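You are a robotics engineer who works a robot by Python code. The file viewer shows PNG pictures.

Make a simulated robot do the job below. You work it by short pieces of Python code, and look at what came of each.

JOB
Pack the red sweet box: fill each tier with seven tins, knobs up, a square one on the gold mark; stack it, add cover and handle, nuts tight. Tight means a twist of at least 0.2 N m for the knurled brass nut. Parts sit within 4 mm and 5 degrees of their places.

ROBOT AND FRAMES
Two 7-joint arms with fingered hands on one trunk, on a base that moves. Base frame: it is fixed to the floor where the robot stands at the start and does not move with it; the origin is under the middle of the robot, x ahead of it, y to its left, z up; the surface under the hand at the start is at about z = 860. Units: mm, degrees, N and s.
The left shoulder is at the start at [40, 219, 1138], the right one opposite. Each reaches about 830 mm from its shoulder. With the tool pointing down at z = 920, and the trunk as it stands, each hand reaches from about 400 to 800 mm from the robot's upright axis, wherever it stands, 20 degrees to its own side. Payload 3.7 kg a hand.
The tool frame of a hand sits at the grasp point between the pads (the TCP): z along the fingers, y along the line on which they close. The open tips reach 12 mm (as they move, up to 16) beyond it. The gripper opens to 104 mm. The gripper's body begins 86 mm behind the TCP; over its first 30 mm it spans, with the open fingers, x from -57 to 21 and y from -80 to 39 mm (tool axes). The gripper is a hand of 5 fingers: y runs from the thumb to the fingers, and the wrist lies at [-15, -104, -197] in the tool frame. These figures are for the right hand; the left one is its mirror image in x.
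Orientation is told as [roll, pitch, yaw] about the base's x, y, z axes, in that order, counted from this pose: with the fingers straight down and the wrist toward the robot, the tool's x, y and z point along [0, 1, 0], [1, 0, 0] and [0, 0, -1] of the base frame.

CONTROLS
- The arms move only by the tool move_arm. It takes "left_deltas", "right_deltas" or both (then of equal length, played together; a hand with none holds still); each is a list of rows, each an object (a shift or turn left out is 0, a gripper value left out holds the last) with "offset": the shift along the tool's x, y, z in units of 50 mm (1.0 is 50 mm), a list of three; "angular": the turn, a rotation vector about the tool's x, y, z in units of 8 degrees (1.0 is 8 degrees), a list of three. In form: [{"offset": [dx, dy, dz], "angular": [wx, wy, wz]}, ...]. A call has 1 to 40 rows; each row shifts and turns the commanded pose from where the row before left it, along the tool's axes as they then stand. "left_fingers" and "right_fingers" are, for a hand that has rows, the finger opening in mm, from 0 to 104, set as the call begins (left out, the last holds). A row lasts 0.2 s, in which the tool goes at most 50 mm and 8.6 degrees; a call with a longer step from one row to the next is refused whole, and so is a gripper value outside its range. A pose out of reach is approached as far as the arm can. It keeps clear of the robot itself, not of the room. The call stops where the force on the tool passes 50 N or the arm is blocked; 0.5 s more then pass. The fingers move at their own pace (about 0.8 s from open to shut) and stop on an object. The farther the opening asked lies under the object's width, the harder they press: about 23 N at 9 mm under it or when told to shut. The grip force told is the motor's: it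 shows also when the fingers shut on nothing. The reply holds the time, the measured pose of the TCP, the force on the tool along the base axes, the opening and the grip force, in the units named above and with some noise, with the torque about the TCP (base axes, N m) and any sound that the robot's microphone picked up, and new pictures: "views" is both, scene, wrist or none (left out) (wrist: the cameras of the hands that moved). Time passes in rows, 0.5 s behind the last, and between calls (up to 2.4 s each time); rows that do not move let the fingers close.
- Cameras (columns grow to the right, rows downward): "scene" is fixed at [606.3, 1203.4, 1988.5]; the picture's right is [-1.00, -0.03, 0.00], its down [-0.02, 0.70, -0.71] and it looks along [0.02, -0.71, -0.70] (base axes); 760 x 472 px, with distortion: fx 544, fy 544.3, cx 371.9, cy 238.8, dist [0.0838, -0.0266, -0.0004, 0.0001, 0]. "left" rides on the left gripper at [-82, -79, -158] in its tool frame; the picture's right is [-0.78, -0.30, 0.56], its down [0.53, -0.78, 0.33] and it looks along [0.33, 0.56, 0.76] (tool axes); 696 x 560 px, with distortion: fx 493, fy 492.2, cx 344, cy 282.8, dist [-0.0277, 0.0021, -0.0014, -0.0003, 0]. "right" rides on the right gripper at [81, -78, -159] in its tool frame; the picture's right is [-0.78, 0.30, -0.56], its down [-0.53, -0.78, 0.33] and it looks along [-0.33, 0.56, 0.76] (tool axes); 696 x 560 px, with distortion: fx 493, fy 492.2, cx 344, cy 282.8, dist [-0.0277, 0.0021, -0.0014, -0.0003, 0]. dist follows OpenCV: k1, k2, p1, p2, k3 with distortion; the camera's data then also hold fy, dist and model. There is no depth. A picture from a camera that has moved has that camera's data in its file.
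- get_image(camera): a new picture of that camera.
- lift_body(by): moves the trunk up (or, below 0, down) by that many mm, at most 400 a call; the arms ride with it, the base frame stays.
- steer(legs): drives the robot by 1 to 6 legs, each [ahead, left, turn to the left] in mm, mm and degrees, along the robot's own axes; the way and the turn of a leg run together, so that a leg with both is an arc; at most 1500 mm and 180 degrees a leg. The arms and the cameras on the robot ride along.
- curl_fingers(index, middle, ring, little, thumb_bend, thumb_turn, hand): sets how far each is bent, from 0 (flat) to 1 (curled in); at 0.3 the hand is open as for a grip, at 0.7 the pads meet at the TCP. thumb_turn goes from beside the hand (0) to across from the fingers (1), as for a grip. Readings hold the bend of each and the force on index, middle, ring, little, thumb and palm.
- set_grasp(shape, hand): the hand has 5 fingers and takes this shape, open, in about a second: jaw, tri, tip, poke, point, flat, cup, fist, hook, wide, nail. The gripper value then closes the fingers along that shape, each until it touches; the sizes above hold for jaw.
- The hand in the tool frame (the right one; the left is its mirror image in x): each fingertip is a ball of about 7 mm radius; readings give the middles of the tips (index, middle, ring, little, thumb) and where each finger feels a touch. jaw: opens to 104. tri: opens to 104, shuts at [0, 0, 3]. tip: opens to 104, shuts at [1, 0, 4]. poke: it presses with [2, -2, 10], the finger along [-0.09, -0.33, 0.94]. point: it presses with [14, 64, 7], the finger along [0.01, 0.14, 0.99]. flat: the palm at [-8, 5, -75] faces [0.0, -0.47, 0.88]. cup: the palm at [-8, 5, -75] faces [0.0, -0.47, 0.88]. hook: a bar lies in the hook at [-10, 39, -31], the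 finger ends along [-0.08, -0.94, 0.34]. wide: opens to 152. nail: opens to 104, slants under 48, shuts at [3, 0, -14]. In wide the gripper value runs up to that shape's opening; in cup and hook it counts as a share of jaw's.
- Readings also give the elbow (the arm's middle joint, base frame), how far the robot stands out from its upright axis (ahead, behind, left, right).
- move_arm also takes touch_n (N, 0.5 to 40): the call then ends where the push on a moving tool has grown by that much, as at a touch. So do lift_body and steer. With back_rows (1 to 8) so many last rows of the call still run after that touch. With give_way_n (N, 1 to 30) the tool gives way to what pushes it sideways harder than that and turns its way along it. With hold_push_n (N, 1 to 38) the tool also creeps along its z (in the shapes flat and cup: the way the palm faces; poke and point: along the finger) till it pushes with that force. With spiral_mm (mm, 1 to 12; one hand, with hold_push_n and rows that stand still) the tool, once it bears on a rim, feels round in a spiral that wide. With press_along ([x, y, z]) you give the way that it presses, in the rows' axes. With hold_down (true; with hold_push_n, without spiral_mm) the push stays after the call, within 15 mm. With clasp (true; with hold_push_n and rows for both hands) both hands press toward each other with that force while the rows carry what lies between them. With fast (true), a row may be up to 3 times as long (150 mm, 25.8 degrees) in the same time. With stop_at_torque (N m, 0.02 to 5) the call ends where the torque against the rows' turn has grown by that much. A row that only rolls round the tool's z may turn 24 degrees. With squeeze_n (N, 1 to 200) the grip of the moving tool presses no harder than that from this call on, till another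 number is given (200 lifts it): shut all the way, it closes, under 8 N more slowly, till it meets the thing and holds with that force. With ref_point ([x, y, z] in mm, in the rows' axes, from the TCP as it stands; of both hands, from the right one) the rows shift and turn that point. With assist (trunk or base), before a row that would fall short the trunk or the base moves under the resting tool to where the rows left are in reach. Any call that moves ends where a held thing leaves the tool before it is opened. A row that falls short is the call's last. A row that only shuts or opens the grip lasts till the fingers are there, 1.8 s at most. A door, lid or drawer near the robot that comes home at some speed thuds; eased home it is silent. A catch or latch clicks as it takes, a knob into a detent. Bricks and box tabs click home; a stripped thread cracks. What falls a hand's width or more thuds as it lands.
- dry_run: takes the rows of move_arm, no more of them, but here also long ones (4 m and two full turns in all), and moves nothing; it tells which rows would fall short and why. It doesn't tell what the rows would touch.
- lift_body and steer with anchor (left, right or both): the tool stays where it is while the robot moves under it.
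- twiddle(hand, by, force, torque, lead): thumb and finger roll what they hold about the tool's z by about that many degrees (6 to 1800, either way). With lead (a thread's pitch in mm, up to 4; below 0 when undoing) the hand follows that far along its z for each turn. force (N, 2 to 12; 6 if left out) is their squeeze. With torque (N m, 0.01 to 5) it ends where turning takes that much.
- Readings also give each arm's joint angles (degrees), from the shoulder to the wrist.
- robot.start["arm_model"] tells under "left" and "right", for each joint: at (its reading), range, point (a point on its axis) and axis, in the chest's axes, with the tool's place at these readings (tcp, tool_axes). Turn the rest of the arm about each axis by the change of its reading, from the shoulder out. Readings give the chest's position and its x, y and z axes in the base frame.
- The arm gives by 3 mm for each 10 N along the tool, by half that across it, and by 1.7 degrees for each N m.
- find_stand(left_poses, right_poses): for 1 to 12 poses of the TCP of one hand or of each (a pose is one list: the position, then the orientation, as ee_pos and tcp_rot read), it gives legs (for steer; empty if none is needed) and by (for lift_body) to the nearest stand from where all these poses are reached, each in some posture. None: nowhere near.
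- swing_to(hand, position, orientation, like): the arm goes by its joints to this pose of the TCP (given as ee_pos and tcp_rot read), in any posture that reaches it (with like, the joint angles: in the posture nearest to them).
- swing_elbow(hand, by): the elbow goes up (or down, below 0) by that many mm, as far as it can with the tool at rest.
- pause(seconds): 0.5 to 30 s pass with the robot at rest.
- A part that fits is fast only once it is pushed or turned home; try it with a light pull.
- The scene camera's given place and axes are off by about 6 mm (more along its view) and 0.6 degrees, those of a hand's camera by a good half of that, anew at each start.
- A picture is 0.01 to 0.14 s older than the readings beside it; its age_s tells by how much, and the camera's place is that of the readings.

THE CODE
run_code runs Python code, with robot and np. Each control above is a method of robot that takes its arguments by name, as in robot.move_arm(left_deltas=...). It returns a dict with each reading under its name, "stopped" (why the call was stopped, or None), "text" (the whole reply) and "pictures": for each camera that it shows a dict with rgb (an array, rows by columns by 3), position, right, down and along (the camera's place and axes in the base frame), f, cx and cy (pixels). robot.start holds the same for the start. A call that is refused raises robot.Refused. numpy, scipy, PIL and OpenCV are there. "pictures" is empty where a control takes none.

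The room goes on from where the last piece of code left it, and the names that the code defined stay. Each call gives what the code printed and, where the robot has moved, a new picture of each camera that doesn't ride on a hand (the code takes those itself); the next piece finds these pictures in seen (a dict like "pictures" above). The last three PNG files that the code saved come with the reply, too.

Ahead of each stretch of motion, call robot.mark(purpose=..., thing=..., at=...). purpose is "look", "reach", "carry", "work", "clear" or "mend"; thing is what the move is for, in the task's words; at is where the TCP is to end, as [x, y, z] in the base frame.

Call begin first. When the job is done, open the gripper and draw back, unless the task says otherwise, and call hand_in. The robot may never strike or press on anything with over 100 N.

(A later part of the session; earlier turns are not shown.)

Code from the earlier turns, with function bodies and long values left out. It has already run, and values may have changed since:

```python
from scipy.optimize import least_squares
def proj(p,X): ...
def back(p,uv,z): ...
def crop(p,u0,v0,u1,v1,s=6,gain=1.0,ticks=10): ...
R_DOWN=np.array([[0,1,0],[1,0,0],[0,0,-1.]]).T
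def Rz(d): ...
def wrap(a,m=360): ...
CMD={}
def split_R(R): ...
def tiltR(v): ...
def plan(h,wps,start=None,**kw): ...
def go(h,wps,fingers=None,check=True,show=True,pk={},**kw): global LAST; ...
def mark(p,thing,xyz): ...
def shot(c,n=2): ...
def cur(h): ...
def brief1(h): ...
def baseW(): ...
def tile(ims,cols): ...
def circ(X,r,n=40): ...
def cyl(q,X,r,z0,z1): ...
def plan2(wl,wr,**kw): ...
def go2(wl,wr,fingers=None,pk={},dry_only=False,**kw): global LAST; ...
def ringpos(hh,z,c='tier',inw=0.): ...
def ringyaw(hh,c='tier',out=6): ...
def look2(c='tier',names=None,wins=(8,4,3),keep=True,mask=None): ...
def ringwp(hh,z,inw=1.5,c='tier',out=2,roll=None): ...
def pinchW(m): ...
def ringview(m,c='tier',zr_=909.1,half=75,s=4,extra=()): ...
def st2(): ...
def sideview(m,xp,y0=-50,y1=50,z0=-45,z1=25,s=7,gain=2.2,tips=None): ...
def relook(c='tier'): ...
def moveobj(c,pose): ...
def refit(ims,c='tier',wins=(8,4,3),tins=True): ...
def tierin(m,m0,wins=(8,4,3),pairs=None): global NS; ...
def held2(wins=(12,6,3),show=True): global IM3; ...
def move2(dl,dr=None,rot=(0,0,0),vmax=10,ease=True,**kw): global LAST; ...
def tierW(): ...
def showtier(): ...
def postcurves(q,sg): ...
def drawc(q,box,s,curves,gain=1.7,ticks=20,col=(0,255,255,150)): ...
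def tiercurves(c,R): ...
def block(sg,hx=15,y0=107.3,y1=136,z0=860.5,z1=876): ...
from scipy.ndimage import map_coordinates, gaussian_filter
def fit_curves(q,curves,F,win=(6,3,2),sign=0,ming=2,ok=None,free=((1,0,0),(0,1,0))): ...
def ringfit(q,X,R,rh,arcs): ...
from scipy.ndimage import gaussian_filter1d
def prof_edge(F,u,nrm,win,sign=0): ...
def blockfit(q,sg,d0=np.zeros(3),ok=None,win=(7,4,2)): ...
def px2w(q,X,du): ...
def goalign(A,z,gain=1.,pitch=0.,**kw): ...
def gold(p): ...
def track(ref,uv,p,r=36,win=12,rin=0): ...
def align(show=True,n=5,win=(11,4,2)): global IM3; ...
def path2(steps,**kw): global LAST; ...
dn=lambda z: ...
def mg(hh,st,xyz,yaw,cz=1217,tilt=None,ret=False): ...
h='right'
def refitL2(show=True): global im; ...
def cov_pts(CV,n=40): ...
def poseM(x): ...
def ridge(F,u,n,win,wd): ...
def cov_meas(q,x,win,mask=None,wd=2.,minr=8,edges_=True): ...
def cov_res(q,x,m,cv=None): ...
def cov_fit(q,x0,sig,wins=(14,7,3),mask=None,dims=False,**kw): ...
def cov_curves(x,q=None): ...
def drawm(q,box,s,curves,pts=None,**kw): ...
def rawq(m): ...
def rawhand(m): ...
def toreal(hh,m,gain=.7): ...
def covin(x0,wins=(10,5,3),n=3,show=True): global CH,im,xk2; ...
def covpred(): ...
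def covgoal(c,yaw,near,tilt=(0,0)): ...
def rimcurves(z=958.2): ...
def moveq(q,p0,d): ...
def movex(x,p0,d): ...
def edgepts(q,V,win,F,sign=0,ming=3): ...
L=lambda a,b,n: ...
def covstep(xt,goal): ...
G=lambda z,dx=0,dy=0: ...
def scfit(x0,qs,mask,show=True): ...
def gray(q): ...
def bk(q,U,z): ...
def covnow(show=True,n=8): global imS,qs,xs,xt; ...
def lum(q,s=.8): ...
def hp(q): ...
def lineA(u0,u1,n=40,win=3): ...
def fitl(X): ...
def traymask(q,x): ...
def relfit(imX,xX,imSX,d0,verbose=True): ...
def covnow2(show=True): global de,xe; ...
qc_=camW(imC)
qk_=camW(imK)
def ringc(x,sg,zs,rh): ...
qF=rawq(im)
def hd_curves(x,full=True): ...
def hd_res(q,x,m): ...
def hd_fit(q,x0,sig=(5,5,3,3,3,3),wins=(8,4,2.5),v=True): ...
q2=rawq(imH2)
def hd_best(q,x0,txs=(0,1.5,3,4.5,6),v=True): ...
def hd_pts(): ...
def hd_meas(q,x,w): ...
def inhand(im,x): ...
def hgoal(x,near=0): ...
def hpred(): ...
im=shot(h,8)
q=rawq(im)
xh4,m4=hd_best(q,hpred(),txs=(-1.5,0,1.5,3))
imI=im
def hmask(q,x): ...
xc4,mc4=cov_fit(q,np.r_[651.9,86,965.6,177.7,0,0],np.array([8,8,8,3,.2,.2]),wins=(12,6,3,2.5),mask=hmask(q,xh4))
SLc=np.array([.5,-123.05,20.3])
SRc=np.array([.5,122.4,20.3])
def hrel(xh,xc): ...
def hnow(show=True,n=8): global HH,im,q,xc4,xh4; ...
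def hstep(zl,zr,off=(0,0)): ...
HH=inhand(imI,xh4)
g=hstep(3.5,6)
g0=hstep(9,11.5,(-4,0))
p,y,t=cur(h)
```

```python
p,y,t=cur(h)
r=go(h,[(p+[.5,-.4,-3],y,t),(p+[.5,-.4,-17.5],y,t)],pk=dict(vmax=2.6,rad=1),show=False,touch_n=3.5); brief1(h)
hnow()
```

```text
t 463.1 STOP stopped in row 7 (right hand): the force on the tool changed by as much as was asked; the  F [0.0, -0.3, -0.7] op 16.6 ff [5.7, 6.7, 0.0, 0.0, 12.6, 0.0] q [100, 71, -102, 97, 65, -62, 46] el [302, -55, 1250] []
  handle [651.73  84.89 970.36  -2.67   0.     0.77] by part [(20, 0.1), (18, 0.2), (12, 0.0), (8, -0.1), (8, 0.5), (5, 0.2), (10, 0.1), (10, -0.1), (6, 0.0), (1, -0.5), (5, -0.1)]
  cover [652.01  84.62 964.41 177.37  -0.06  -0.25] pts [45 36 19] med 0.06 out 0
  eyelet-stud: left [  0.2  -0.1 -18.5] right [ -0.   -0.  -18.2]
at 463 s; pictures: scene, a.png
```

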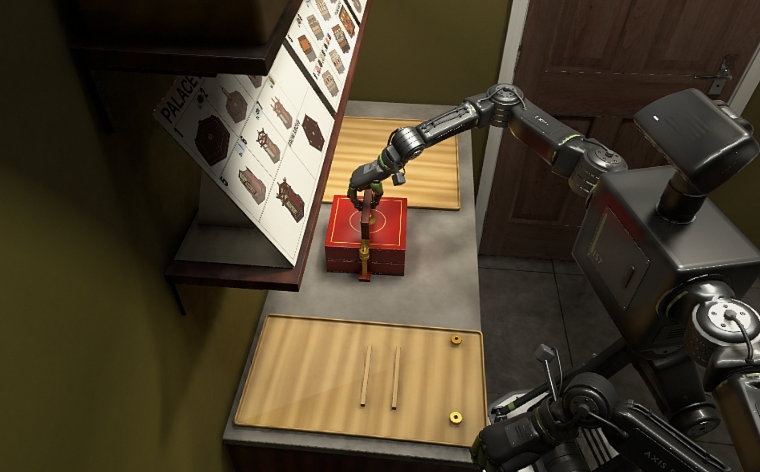

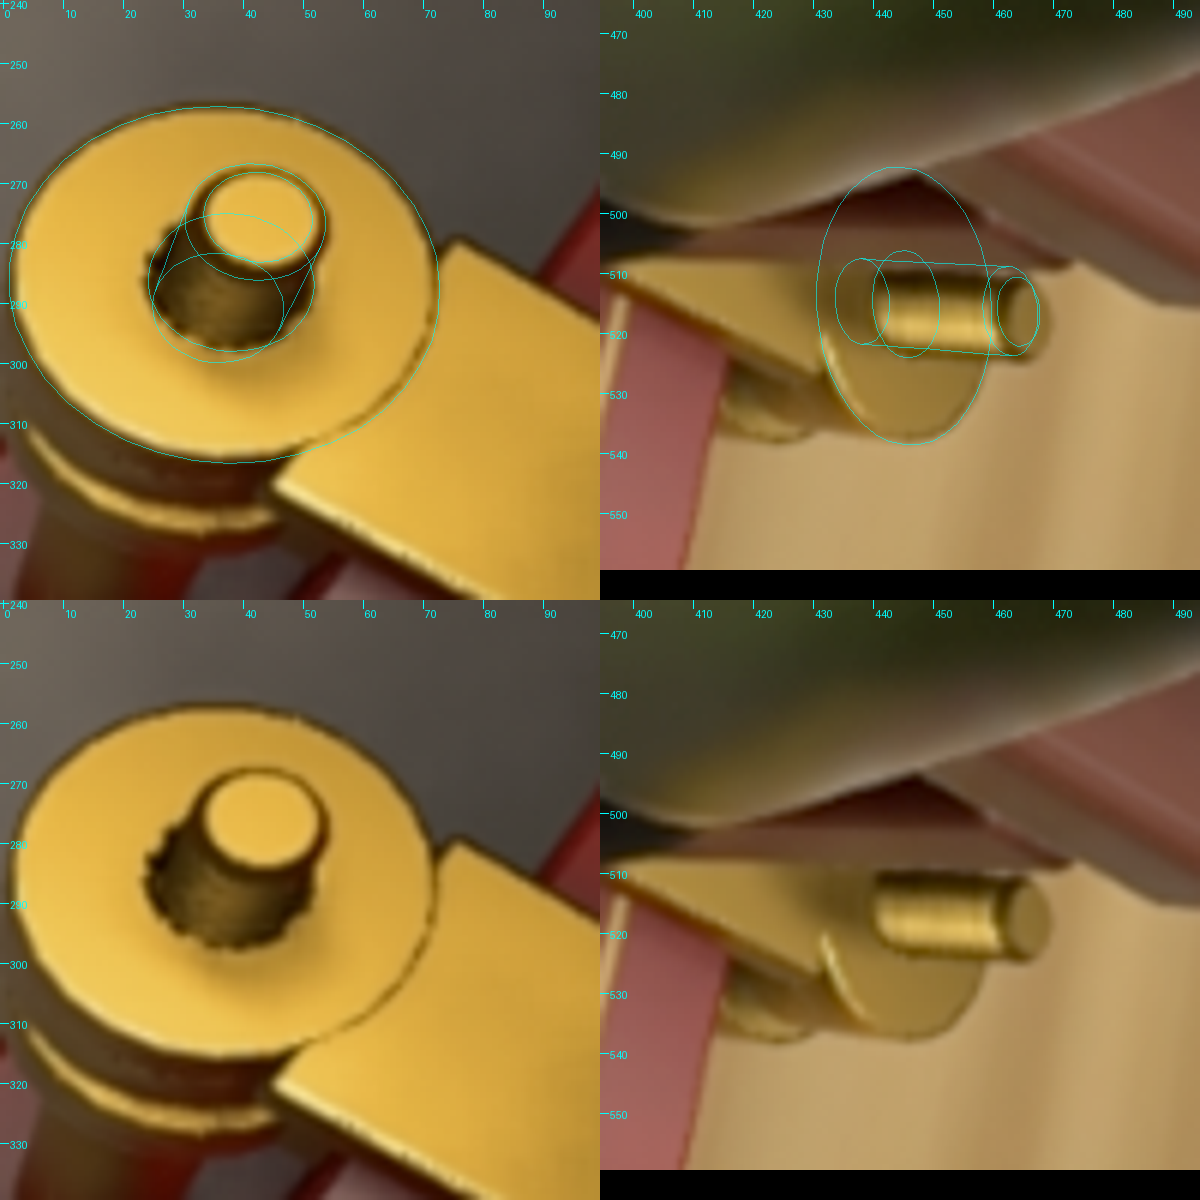

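```python
mark('clear','handle',[640,105,1075])
p,y,t=cur(h)
rows,poses=plan(h,[(p+[0,0,-1.2],y,t)],vmax=1.5,ease=False)
r=robot.move_arm(right_deltas=rows+[{}]*3,right_fingers=44); LAST=r; CMD[h]=poses[-1]; brief1(h); print(LAST['right_fingertips'])
hnow(); imJ=im; xhJ=xh4.copy(); xcJ=xc4.copy()
def nutc(X,R=13.4,t=11,a0=0,rh=4.1):
    a=np.radians(a0+30*np.arange(13)); V=np.c_[X[0]+R*np.cos(a),X[1]+R*np.sin(a),np.full(13,X[2])]
    return [V,V-[0,0,t],circ(X,rh)]
NLh=back(q2,np.array([[176.8,238.]]),875)[0]; NLk=back(qk_,np.array([[286.3,136.2]]),875.9)[0]; NRc=back(qc_,np.array([[102.3,92.7]]),875.9)[0]; print(NLh,NLk,NRc)
tile([drawc(q2,(135,205,215,285),8,nutc(NLh),ticks=10,gain=1.3),drawc(qk_,(245,105,325,185),8,nutc(NLk),ticks=10,gain=1.8),drawc(qc_,(65,60,145,140),8,nutc(NRc),ticks=10,gain=1.8),crop(qF,40,115,110,185,9,1.2,ticks=10)],2).save('/tmp/b.png')
```

```text
t 464.4  F [0.5, 0.5, -0.1] op 43.1 ff [0.0, 0.0, 0.0, 0.0, 0.1, 0.0] q [100, 71, -102, 97, 65, -62, 46] el [302, -55, 1250] []
[[8.8, 29.7, 4.5], [-8.8, 29.4, 4.6], [-24.4, -7.1, -59.0], [-36.7, -7.8, -63.5], [-1.5, -29.9, 3.2]]
  handle [651.71  84.85 970.02  -2.77   0.     0.04] by part [(20, 0.1), (18, 0.1), (11, -0.1), (8, -0.2), (8, 0.4), (7, -1.9), (10, 0.2), (10, 0.1), (6, 0.2), (7, -1.0), (5, 0.4)]
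  cover [652.11  84.57 964.56 177.37  -0.05  -0.24] pts [45 36 19] med 0.05 out 0
  eyelet-stud: left [  0.3  -0.1 -19. ] right [ -0.3  -0.  -18.7]
[446.09855843 619.23460614 875.        ] [441.13621605 621.63955855 875.9       ] [422.14047443 416.18050613 875.9       ]
at 464 s; pictures: scene, a.png, b.png
```

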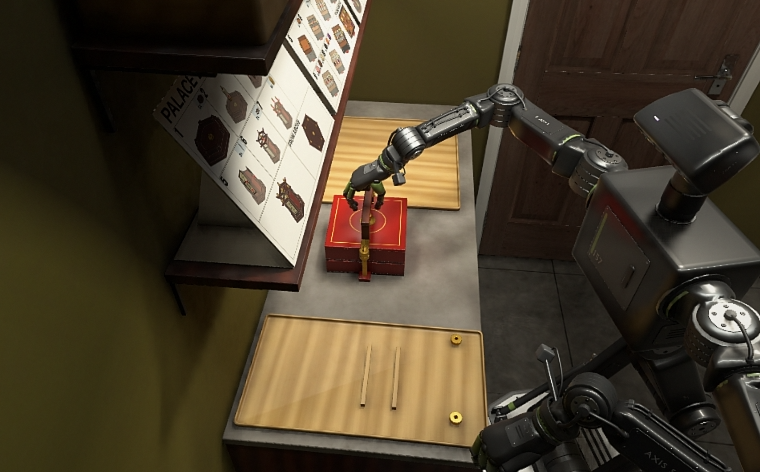

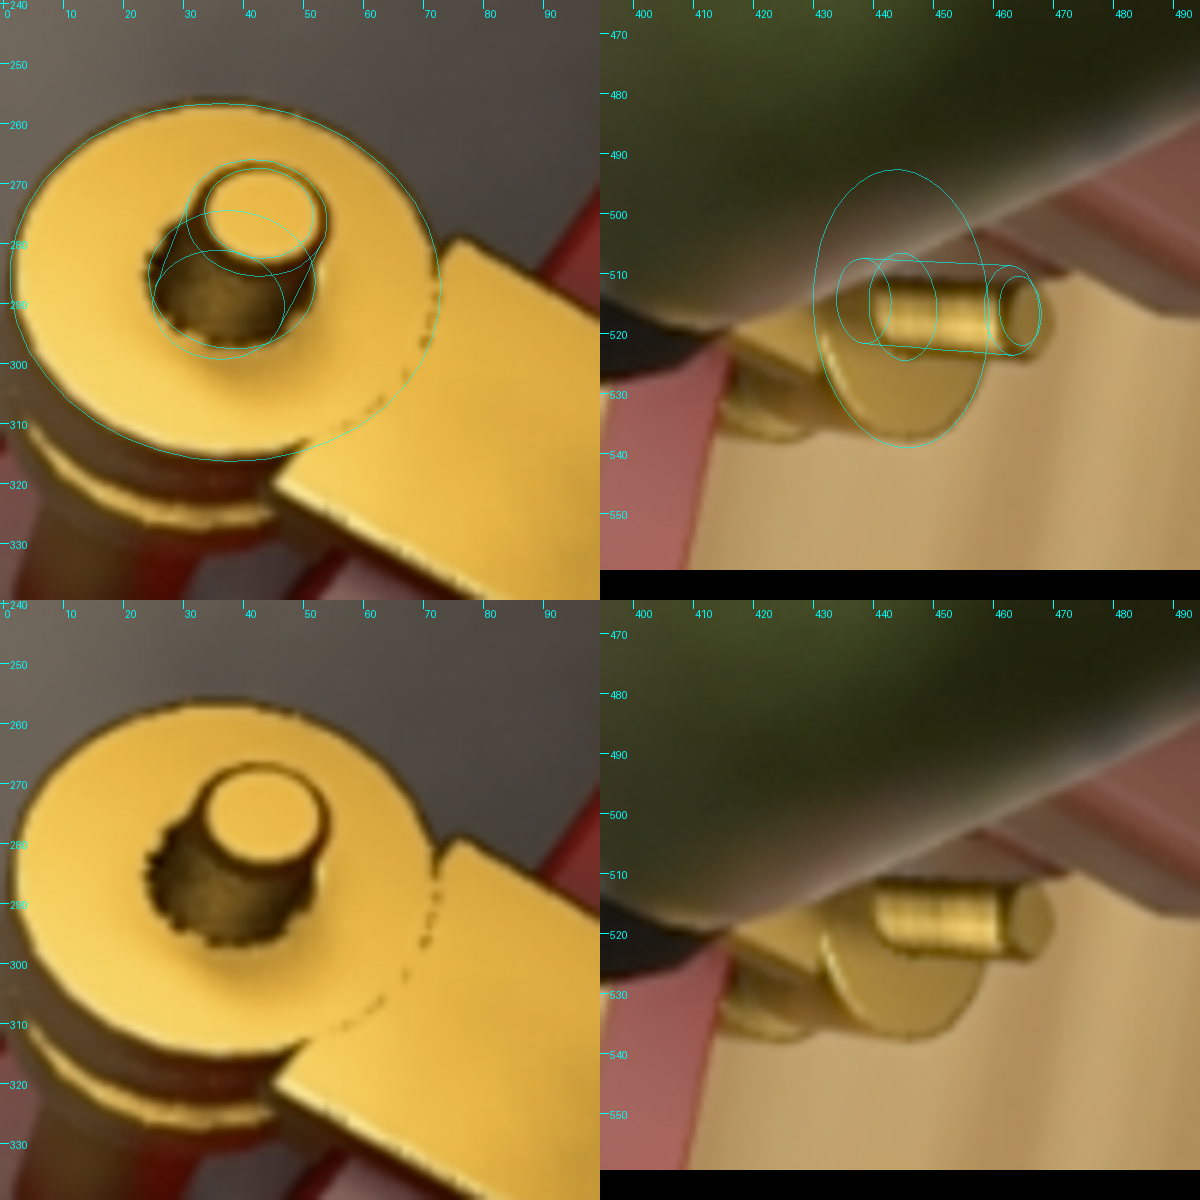

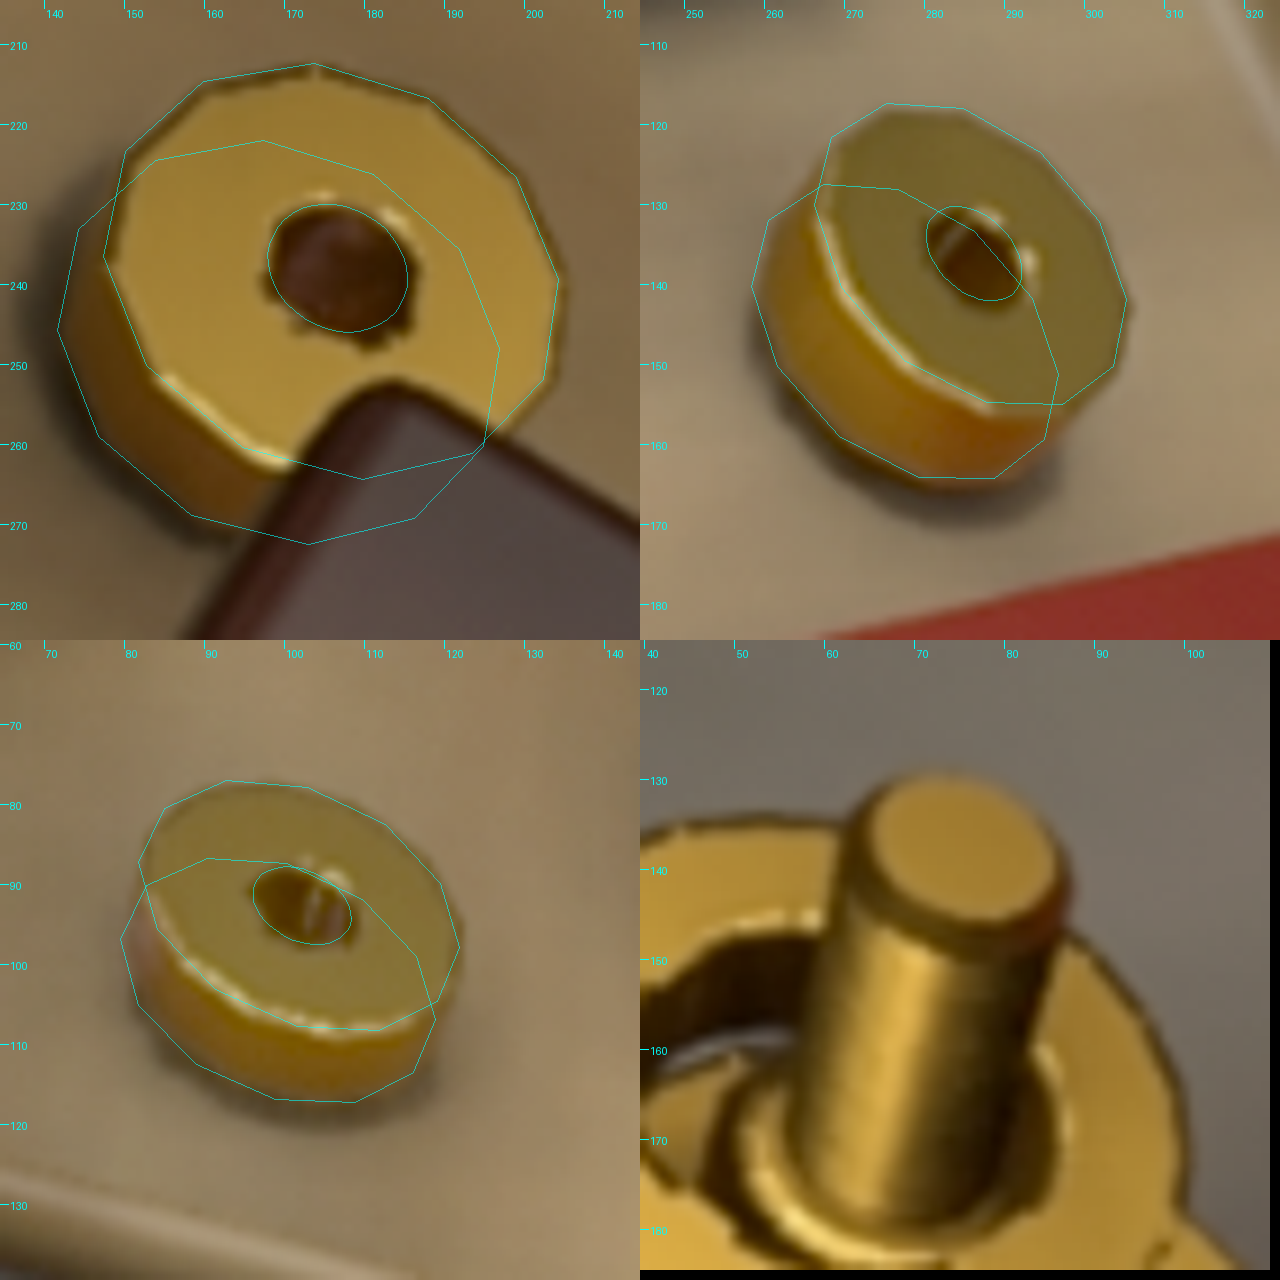

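```python
PLw=np.array([653.9,207.2,985]); PRw=np.array([643.7,-38.3,985])
print(baseW(),LAST['chest position'])
for st in [(47,420,11),(45,300,0),(45,250,0),(45,200,0),(40,150,0),(38,100,-2),(45,300,-10),(45,250,-10),(45,200,-10),(45,330,-18)]:
    print(st,'R',[int(mg('right',st,PRw,y_)) for y_ in(-30,0,40)],'L',[int(mg('left',st,PLw,y_)) for y_ in(-40,0,30)])
```

```text
[ 47.10416882 420.45230914  11.10413391] [69.1, 408.8, 1228.7]
(47, 420, 11) R [51, 63, 48] L [-99, -99, -99]
(45, 300, 0) R [45, 58, 56] L [26, 18, 4]
(45, 250, 0) R [42, 54, 58] L [34, 27, 16]
(45, 200, 0) R [38, 52, 59] L [42, 36, 25]
(40, 150, 0) R [37, 50, 59] L [48, 43, 32]
(38, 100, -2) R [38, 48, 57] L [58, 46, 36]
(45, 300, -10) R [47, 57, 52] L [42, 33, 22]
(45, 250, -10) R [45, 56, 57] L [50, 42, 29]
(45, 200, -10) R [41, 54, 54] L [57, 43, 32]
(45, 330, -18) R [46, 51, 5] L [49, 38, 26]
at 464 s; pictures: none, as the robot has not moved
```

```python
NRw=np.array([424.5,414.,875.4]); NLw=np.array([444.5,619.5,875.4])
p,y,t=cur('right'); pl,yl,tl=cur('left'); print(p,y,t,pl,yl)
WR=[(p+[0,0,34],y,t*.5),([560,200,1068],3),(NRw+[5,-15,75],11),(NRw+[0,0,45],11)]
WL=[(NLw+[-5,20,80],-17),(NLw+[0,0,45],-19)]
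go2(WL,WR,dry_only=True)
go2(WL+[(NLw+[0,0,0],-19)],WR+[(NRw+[0,0,0],11)],dry_only=True)
print(mg('right',baseW(),NRw,11,cz=1225,ret=True),mg('left',baseW(),NLw,-19,cz=1225,ret=True))
```

```text
[ 654.80451383  104.04981124 1036.1       ] -2.4874863110569088 [-3.19997074  0.30015602  0.        ] [ 410.07064979  788.78257356 1057.2       ] 11.904133911054362
12 every row is in reach
14 every row is in reach
(np.float64(14.618113741917313), [-4, -4, -26, 129, -19, -93, 17], 297, np.float64(-6.0)) (np.float64(24.436845710964633), [9, 7, -12, 120, 18, -90, -10], 342, np.float64(10.0))
at 464 s; pictures: scene
```

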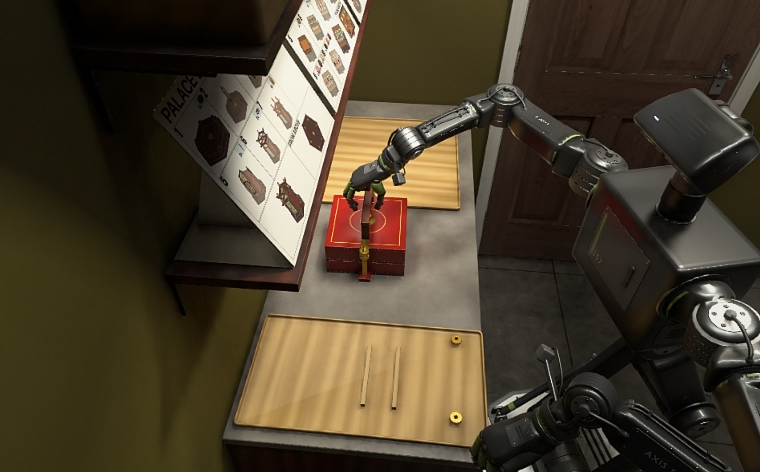

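```python
mark('reach','knurled brass nuts',NRw+[0,0,2])
go2(WL,WR,pk=dict(vmax=38,rad=35))
LAST=robot.set_grasp(shape='tip',hand='right'); brief1('right'); print(LAST['right_fingertips'],LAST['left_fingertips'])
imR=shot('right',8); imL=shot('left',8); qR=rawq(imR); qL=rawq(imL)
tile([drawc(qL,(150,200,550,560),2,nutc(NLw,13.45,10.5,-4),ticks=20,gain=1.5),drawc(qR,(150,200,550,560),2,nutc(NRw,13.45,10.5,-4),ticks=20,gain=1.5)],2).save('/tmp/a.png')
```

```text
t 468.4  F [0.3, 0.7, 0.0] op 42.7 ff [0.1, 0.0, 0.0, 0.0, 0.0, 0.0] q [64, 53, -82, 124, 43, -60, 48] el [182, 909, 1137] []
 t 468.4  F [0.5, -0.1, 0.3] op 43.4 ff [0.1, 0.0, 0.1, 0.0, 0.0, 0.0] q [82, 32, -108, 133, 33, -90, 108] el [429, 114, 1184] []
 t 469.3  F [0.5, -0.2, 0.1] op 96.7 ff [0.0, 0.0, 0.0, 0.0, 0.1, 0.0] q [82, 32, -108, 134, 33, -90, 108] el [429, 114, 1184] []
[[0.4, 58.4, 2.0], [-9.3, -3.7, -43.2], [-24.9, -7.2, -55.0], [-35.5, -7.8, -62.8], [-0.3, -58.3, 1.8]] [[-0.3, 27.0, 4.2], [8.1, -2.7, -48.4], [24.9, -6.8, -55.2], [37.7, -8.0, -61.8], [-0.4, -28.7, 3.4]]
at 470 s; pictures: scene, a.png
```

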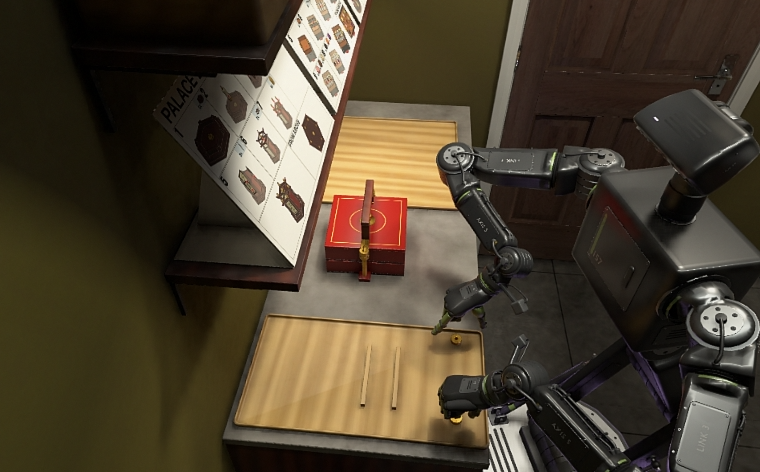

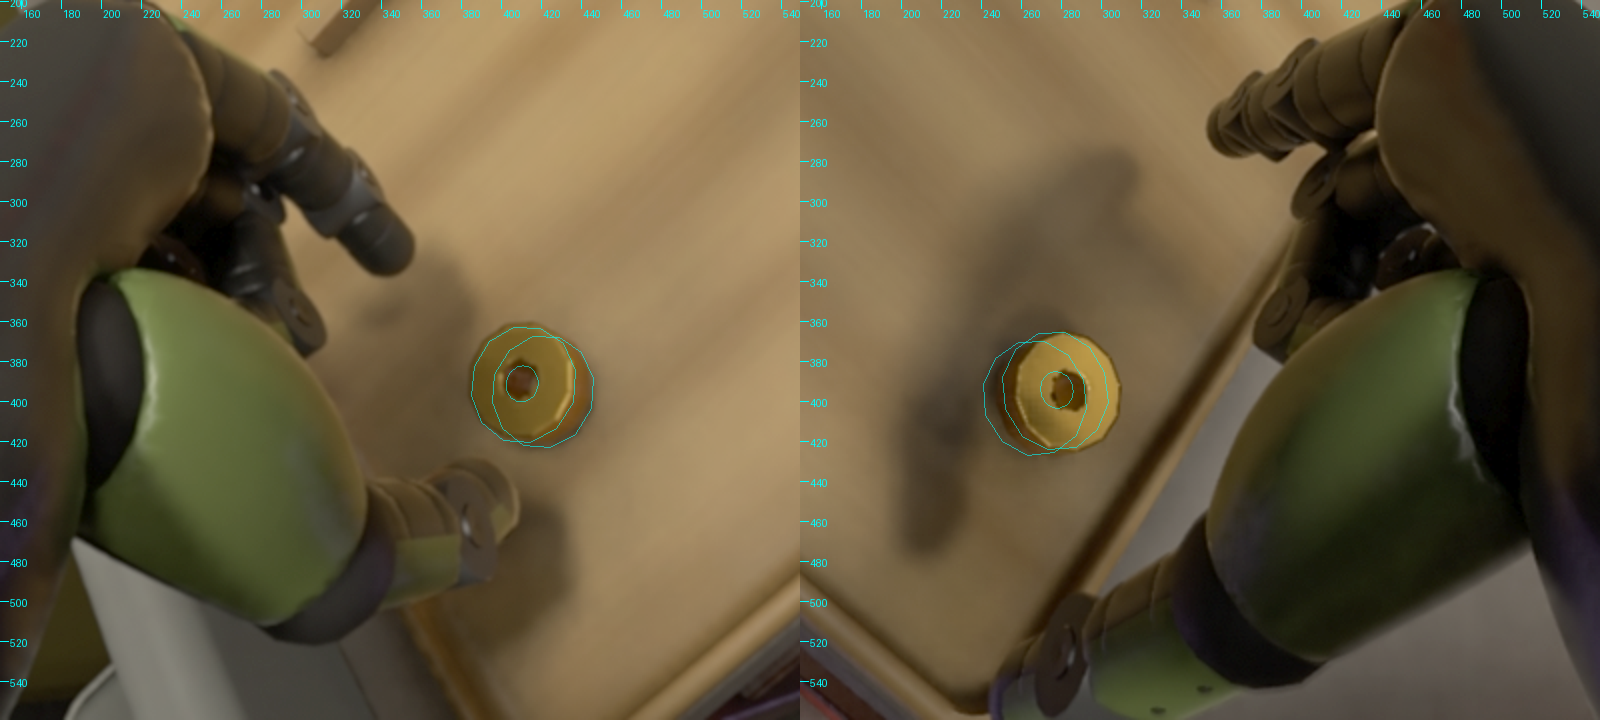

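```python
NU=dict(R=13.45,t=10.5,rh=4.35)
def nut_pts():
    a=np.radians(30*np.arange(13)); V=np.c_[NU['R']*np.cos(a),NU['R']*np.sin(a),np.zeros(13)]; P=[];T=[];O=[];K=[]
    for i in range(12):
        t=V[i+1]-V[i]; o=(V[i]+V[i+1]); o/=np.linalg.norm(o)
        for s in(.25,.5,.75):
            for k,z in((0,0),(1,-NU['t'])): P.append(V[i]+s*t+[0,0,z]); T.append(t/np.linalg.norm(t)); O.append(o); K.append(k)
    for a in np.radians(np.arange(0,360,15)): o=np.array([np.cos(a),np.sin(a),0]); P.append(o*NU['rh']); T.append([-o[1],o[0],0]); O.append(o); K.append(2)
    return map(np.array,(P,T,O,K))
def nut_curves(x): R,c=poseM(x); return [V@R.T+c for V in nutc(np.zeros(3),NU['R'],NU['t'],0,NU['rh'])]
def nut_fit(q,x0,sig=(6,6,.7,10,.2,.2),wins=(7,4,2.5),ok=None,v=True,bottom=True):
    P,T,O,K=nut_pts(); x0=np.array(x0,float); x=x0.copy(); F=gaussian_filter(np.sqrt(q['rgb'].astype(float))*16,(.6,.6,0))
    for w in wins:
        R,c=poseM(x); X=P@R.T+c; u=proj(q,X); t=proj(q,X+.3*T@R.T)-u; t/=np.linalg.norm(t,axis=1,keepdims=True); n=np.c_[-t[:,1],t[:,0]]
        vd=q['position']-X; vd/=np.linalg.norm(vd,axis=1,keepdims=True); face=((O@R.T)*vd).sum(1)
        o,g,k=prof_edge(F,u,n,w); k&=(g>2.5)&((K!=1)|((face>.15)&bottom))
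        if ok is not None: k&=ok(u,P,K)
        U=u+o[:,None]*n; wt=np.where(K==1,.35,np.where((K==0)&(face>0),.5,1.))
        def f(z):
            R,c=poseM(z); r=((proj(q,P[k]@R.T+c)-U[k])*n[k]).sum(1)/.5; return np.r_[wt[k]*np.sign(r)*np.sqrt(4*np.log1p(r*r/4)),(z-x0)/sig]
        x=least_squares(f,x).x
    R,c=poseM(x); r=((proj(q,P[k]@R.T+c)-U[k])*n[k]).sum(1)
    if v: print('  nut',x.round(2),'pts',np.bincount(K[k],minlength=3),'med',np.median(abs(r)).round(2))
    return x,U[k]
NX={}
X0=back(qR,np.array([[283.,394.3]]),875.4)[0]; NX['right'],uR=nut_fit(qR,np.r_[X0,-4,0,0],wins=(4,2.5,2.5))
X0=back(qL,np.array([[409.7,389.]]),875.4)[0]; NX['left'],uL=nut_fit(qL,np.r_[X0,-4,0,0],wins=(4,2.5,2.5))
tile([drawm(qL,(370,345,460,435),8,nut_curves(NX['left']),uL,ticks=10,gain=1.5),drawm(qR,(235,350,325,440),8,nut_curves(NX['right']),uR,ticks=10,gain=1.3)],2).save('/tmp/a.png')
for hh,m in(('left',imL),('right',imR)): print(hh,rawhand(m)[0].round(1),split_R(rawhand(m)[1]),cur(hh))
```

```text
nut [426.06 411.57 875.68  -7.75  -0.01  -0.04] pts [36 10 24] med 0.32
  nut [445.09 618.87 877.12  -0.59   0.07  -0.13] pts [34  8 23] med 0.47
left [443.5 621.5 919.6] (np.float64(-19.146424215330516), array([-0.31394524,  0.0801547 ,  0.        ])) (array([444.5, 619.5, 920.4]), np.float64(-19.00000000000001), array([0., 0., 0.]))
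right [422.4 413.7 922. ] (np.float64(11.115902255205222), array([-0.18512579, -0.12318264, -0.        ])) (array([424.5, 414. , 920.4]), np.float64(10.99999999999999), array([0., 0., 0.]))
at 470 s; pictures: a.png
```

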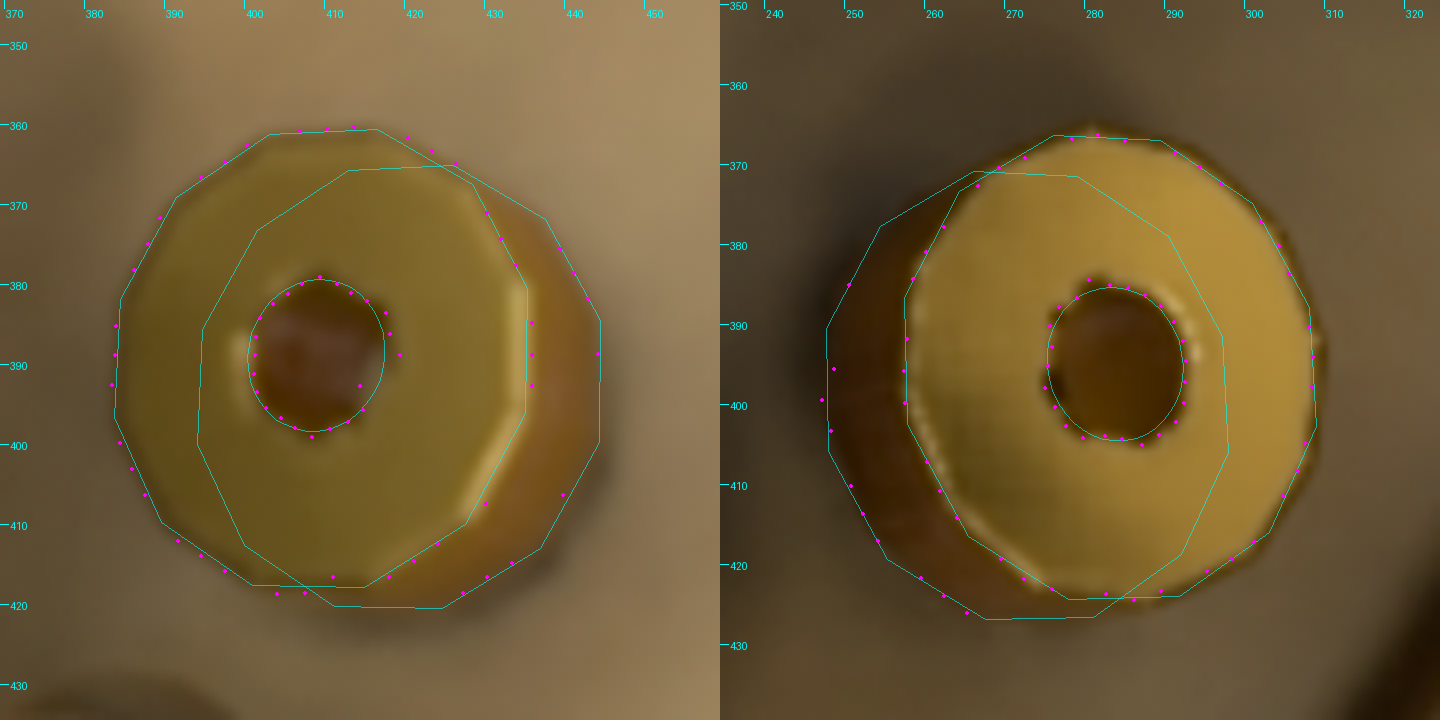

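```python
def nut_angle(q,x):
    F=gaussian_filter(np.sqrt(q['rgb'].astype(float))*16,(.6,.6,0)); R,c=poseM(np.r_[x[:3],0,x[4:]]); a=np.radians(np.arange(0,360,3)); O=np.c_[np.cos(a),np.sin(a),0*a]; X=(O*13.2)@R.T+c; u=proj(q,X); d=proj(q,X+O@R.T)-u; s=np.linalg.norm(d,axis=1); o,g,k=prof_edge(F,u,d/s[:,None],3); r=o/s; k&=g>3
    r=r-gaussian_filter1d(np.where(k,r,0),6,mode='wrap')/np.maximum(gaussian_filter1d(k*1.,6,mode='wrap'),.05); z=(np.clip(r,-.4,.4)*np.exp(12j*a))[k].mean(); return np.degrees(np.angle(z))/12,abs(z)
for hh,qq in(('left',qL),('right',qR)): print(hh,nut_angle(qq,NX[hh]))
a0=nut_angle(qR,NX['right'])[0]; NX['right'],uR=nut_fit(qR,np.r_[NX['right'][:2],875.4,a0,0,0],sig=(6,6,.7,2,.2,.2),wins=(3,2.5))
tile([drawm(qR,(235,350,325,440),8,nut_curves(NX['right']),uR,ticks=10,gain=1.3),crop(qR,235,350,325,440,8,1.3,ticks=10)],2).save('/tmp/a.png')
```

```text
left (np.float64(0.9299110197308976), np.float64(0.08081036966688926))
right (np.float64(12.943040925245993), np.float64(0.07563988440865005))
  nut [426.4  411.32 874.93  12.73   0.01  -0.01] pts [36 13 24] med 0.29
at 470 s; pictures: a.png
```

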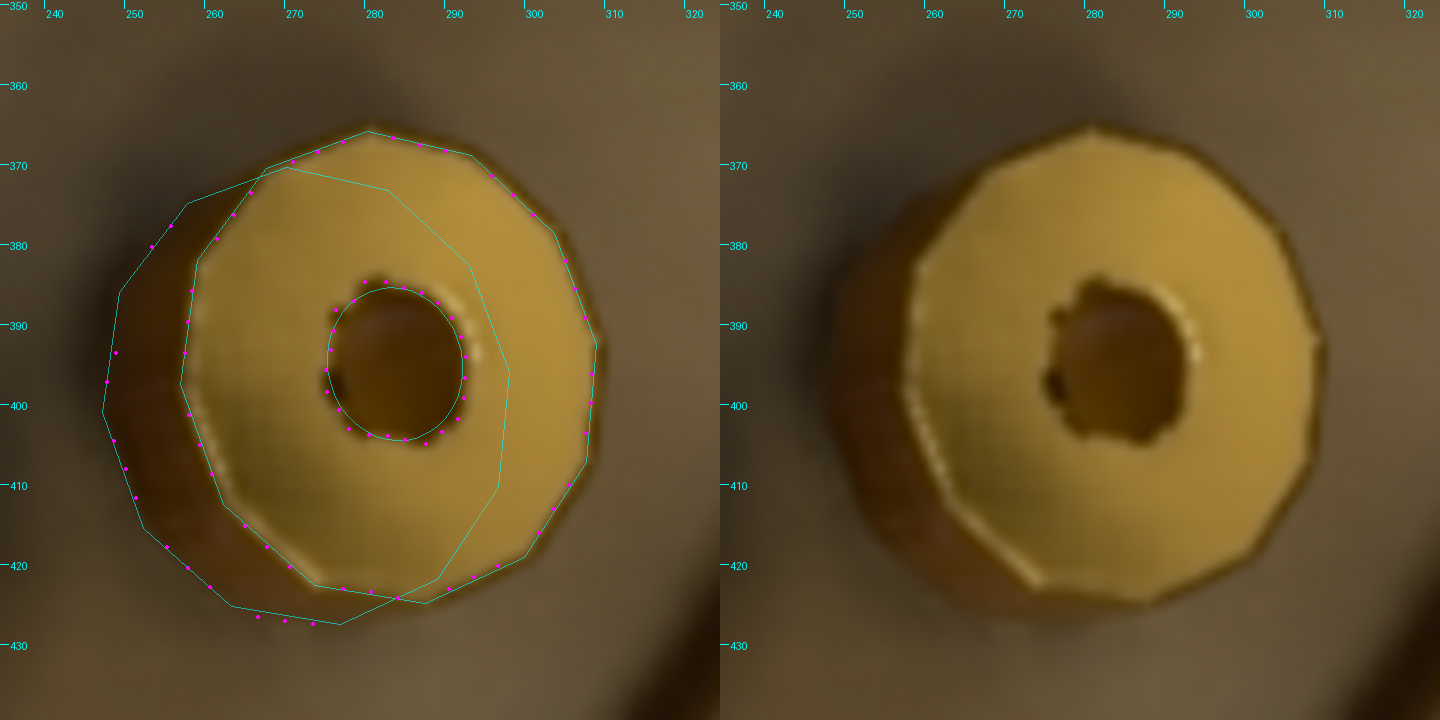

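```python
print(back(qR,np.array([[322,440.],[345,400]]),866).round(1))
def servo(hh,m,tgt,yaw,gain=.7):
    "command that brings the raw TCP to tgt"
    p,R=rawhand(m); pc,yc,tc=cur(hh); y,t=split_R(R); return (np.array(tgt,float)+gain*(pc-p),yaw+gain*(yc-y))
gl=servo('left',imL,np.r_[NX['left'][:2]+Rz(-15)[:2,:2]@[.8,0],882.5],-15); gr=servo('right',imR,np.r_[NX['right'][:2]+Rz(27.7)[:2,:2]@[.8,0],882],27.7)
go2([(gl[0]+[0,0,14],gl[1]),gl],[(gr[0]+[0,0,14],gr[1]),gr],fingers=38,pk=dict(vmax=8,wmax=5,rad=6))
print(LAST['right_fingertips'],LAST['left_fingertips'])
IMN={}
def nuts_now(hs=('left','right'),show=True,sig=(6,6,.7,2,.2,.2),n=6):
    T=[]
    for hh in hs:
        m=shot(hh,n); IMN[hh]=m; qq=rawq(m); p,R=rawhand(m); NX[hh],u=nut_fit(qq,NX[hh],sig=sig,ok=lambda u,P,K:(K==2)|(abs(((P@poseM(NX[hh])[0].T)@R)[:,1])<9)); Rn,c=poseM(NX[hh])
        print('  ',hh,'TCP',p.round(1),'nut top in tool',(R.T@(c-p)).round(1),'tilt in tool',np.degrees((R.T@Rn)[:2,2]).round(1),'flat angle',round(wrap((NX[hh][3]+15-split_R(R)[0])*12)/12,1))
        u0=proj(qq,c[None])[0].astype(int); T.append(drawm(qq,(u0[0]-70,u0[1]-80,u0[0]+70,u0[1]+80),5,nut_curves(NX[hh]),u,ticks=10,gain=1.5))
    if show: tile(T,len(T)).save('/tmp/a.png')
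nuts_now()
```

```text
[[425.3 379.7 866. ]
 [450.  379.1 866. ]]
 t 471.5  F [-0.9, 0.5, 0.0] op 35.8 ff [0.0, 0.0, 0.0, 0.0, 0.0, 0.0] q [58, 50, -83, 121, 34, -60, 54] el [183, 903, 1115] []
 t 471.5  F [-0.4, 0.8, -0.4] op 37.0 ff [0.0, 0.1, 0.1, 0.0, 0.0, 0.0] q [80, 37, -115, 130, 24, -71, 94] el [415, 83, 1178] []
[[0.1, 25.6, 4.2], [-8.8, -3.9, -47.3], [-24.8, -6.1, -55.9], [-35.5, -7.8, -62.8], [0.0, -27.7, 3.1]] [[0.0, 26.7, 4.3], [9.1, -2.2, -47.3], [24.9, -6.8, -55.2], [35.4, -7.7, -62.2], [-0.1, -27.2, 2.9]]
  nut [444.47 618.71 877.38  -0.25   0.13  -0.12] pts [13  5 22] med 0.25
   left TCP [445.  616.3 882.2] nut top in tool [ 2.2 -1.2  4.8] tilt in tool [-0.6  0. ] flat angle -0.2
  nut [427.75 413.94 876.17  12.39  -0.03  -0.04] pts [17  6 23] med 0.29
   right TCP [427.1 412.4 881.3] nut top in tool [1.  1.2 5.1] tilt in tool [-0.1 -0.1] flat angle -0.6
at 471 s; pictures: scene, a.png
```

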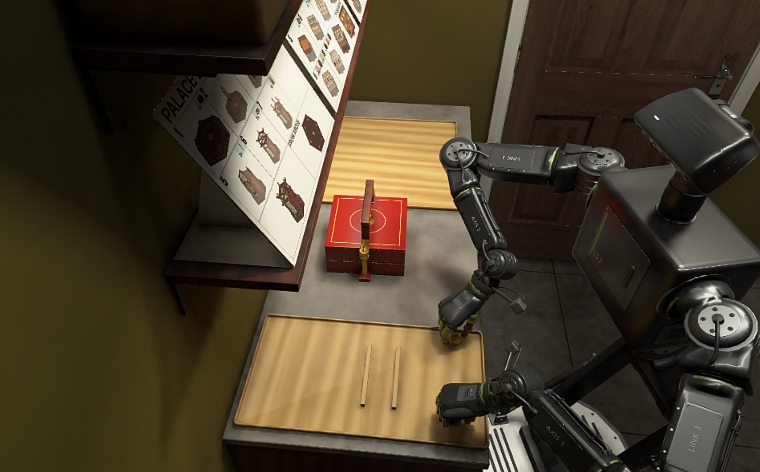

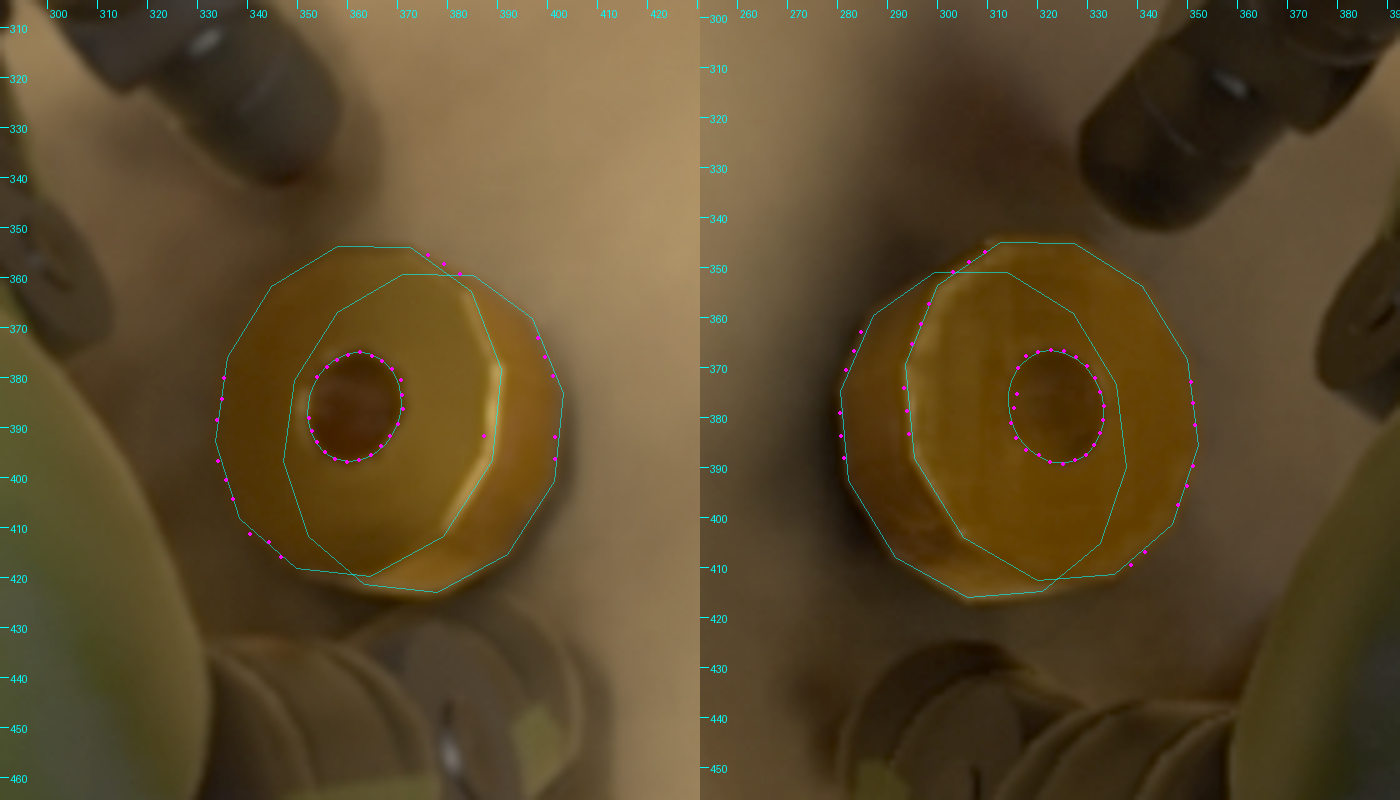

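```python
def tgo(hh,d):
    "waypoint: shift the commanded pose by d (tool axes)"
    p,y,t=cur(hh); R=Rz(y)@tiltR(t)@R_DOWN; return (p+R@np.array(d,float),y,t)
go2([tgo('left',[2.1,-.6,2]),tgo('left',[2.1,-.6,7.5])],[tgo('right',[1.0,1.9,2]),tgo('right',[1.0,1.9,7.0])],pk=dict(vmax=1.6,rad=.5,ease=False),touch_n=2)
st2()
nuts_now()
```

```text
t 473.4 STOP stopped in row 6 (right hand): the force on the tool changed by as much as was asked; the  F [-0.3, 0.8, 0.3] op 34.8 ff [0.1, 0.0, 0.0, 0.0, 0.3, 0.0] q [57, 50, -83, 120, 33, -59, 54] el [182, 903, 1113] []
 t 473.4 STOP stopped in row 6 (right hand): the force on the tool changed by as much as was asked; the  F [0.3, 0.2, 0.9] op 38.2 ff [0.1, 0.1, 0.0, 0.0, 0.0, 0.0] q [80, 37, -115, 129, 23, -71, 94] el [415, 84, 1177] []
t 473.4 stopped stopped in row 6 (right hand): the force on the tool changed by as much as was asked; the commanded pose now lies on the row's line, as far along as the tool got []
  left F [-0.3, 0.8, 0.3] M [0.01, -0.01, -0.03] op 34.8 grip 0.2 ff [0.1, 0.0, 0.0, 0.0, 0.3, 0.0] tips [0.0, 26.7, 4.3] [-0.1, -27.2, 2.9] touch [None, None, None, None, [-4.5, -29.8, 11.6]]
  right F [0.3, 0.2, 0.9] M [0.01, -0.04, -0.01] op 38.2 grip 0.1 ff [0.1, 0.1, 0.0, 0.0, 0.0, 0.0] tips [0.3, 26.3, 4.3] [0.0, -27.7, 3.1] touch None
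  nut [444.56 618.48 878.11  -0.25   0.25  -0.14] pts [12  6 24] med 0.47
   left TCP [445.2 619.1 876.2] nut top in tool [-0.8 -0.4 -1.9] tilt in tool [-0.6  0. ] flat angle -0.2
  nut [425.89 413.78 877.    12.44  -0.06  -0.02] pts [18  6 23] med 0.27
   right TCP [428.  412.6 876.8] nut top in tool [ 2.  -1.3 -0.2] tilt in tool [-0.1 -0. ] flat angle -0.5
at 473 s; pictures: scene, a.png
```

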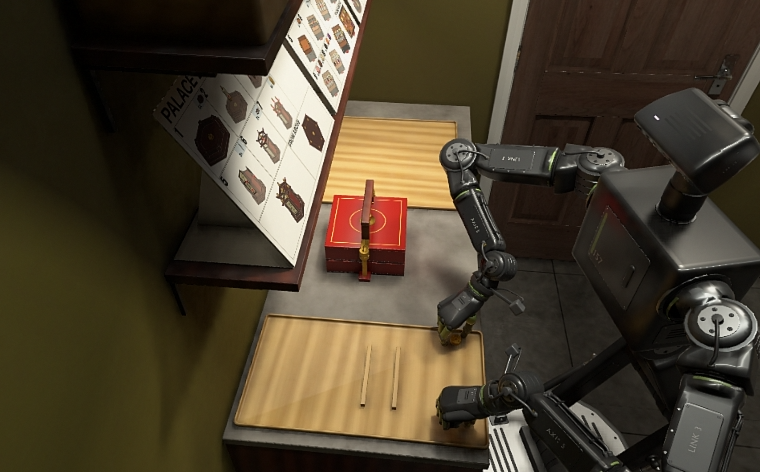

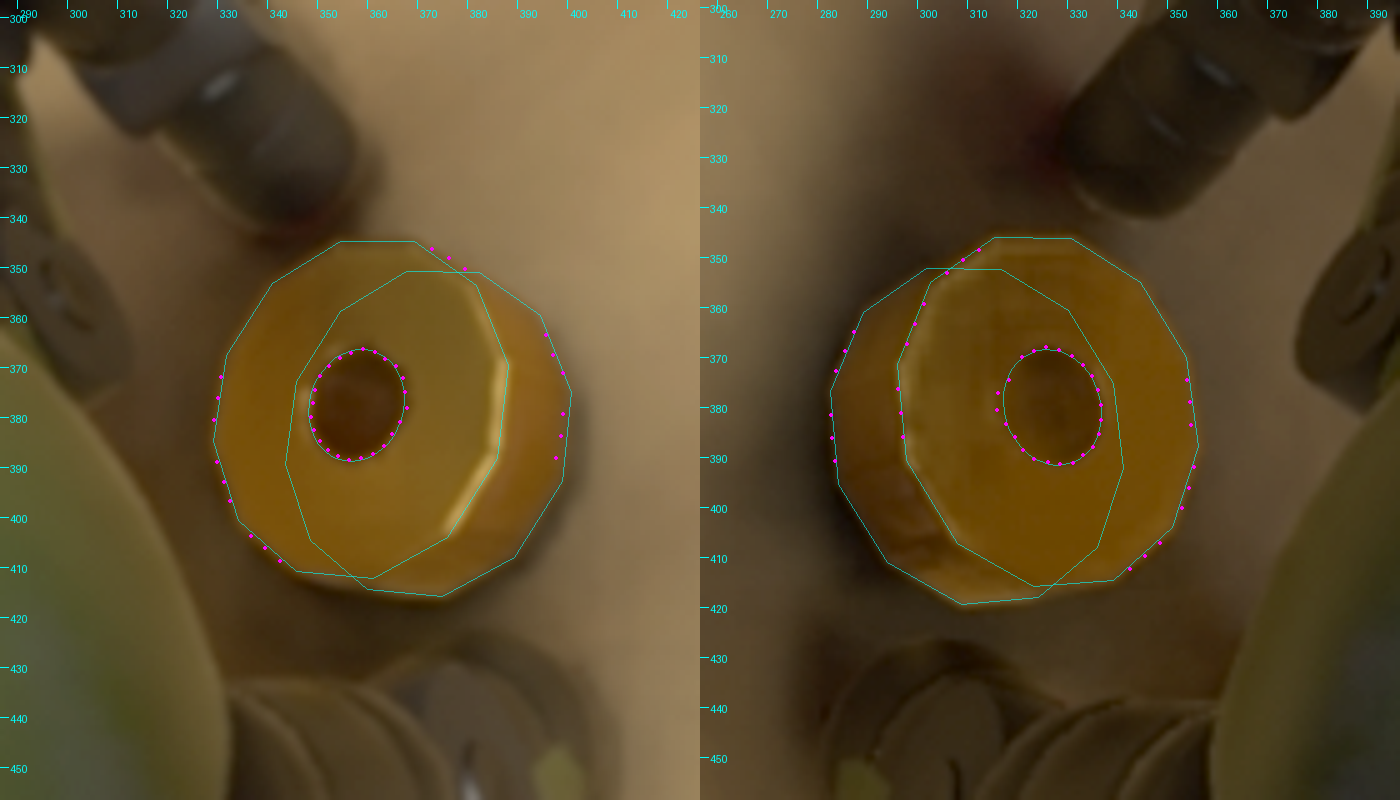

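```python
def nut_dims(hh,zb):
    m=IMN[hh]; qq=rawq(m); p,R=rawhand(m); F=gaussian_filter(np.sqrt(qq['rgb'].astype(float))*16,(.6,.6,0)); P,T,O,K=nut_pts(); x=NX[hh]; Rn,c=poseM(x); X=P@Rn.T+c; u=proj(qq,X); t=proj(qq,X+.3*T@Rn.T)-u; t/=np.linalg.norm(t,axis=1,keepdims=True); n=np.c_[-t[:,1],t[:,0]]
    vd=qq['position']-X; face=((O@Rn.T)*vd).sum(1)/np.linalg.norm(vd,axis=1); o,g,k=prof_edge(F,u,n,2.5); k&=(g>2)&((K!=1)|(face>.15))&((K!=0)|(face<0)); U=u+o[:,None]*n
    def f(z):
        Q=P.copy(); Q[K<2,:2]*=z[2]/NU['R']; Q[K==1,2]=-z[3]; Q[K==2,:2]*=z[4]/NU['rh']; return ((proj(qq,Q[k]@Rn.T+np.r_[z[:2],p[2]-zb+z[3]])-U[k])*n[k]).sum(1)/.4
    s=least_squares(f,np.r_[x[:2],13.45,11,4.35],loss='soft_l1'); c=np.r_[s.x[:2],p[2]-zb+s.x[3]]; print(hh,'R,t,rh',s.x[2:].round(2),'top in tool',(R.T@(c-p)).round(2),k.sum()); return c
cl=nut_dims('left',11.7); cr=nut_dims('right',12.1)
```

```text
left R,t,rh [14.13  9.49  4.35] top in tool [1.15 1.49 2.2 ] 53
right R,t,rh [13.77 10.51  4.46] top in tool [ 1.2  -0.47  1.59] 53
at 473 s; pictures: none, as the robot has not moved
```

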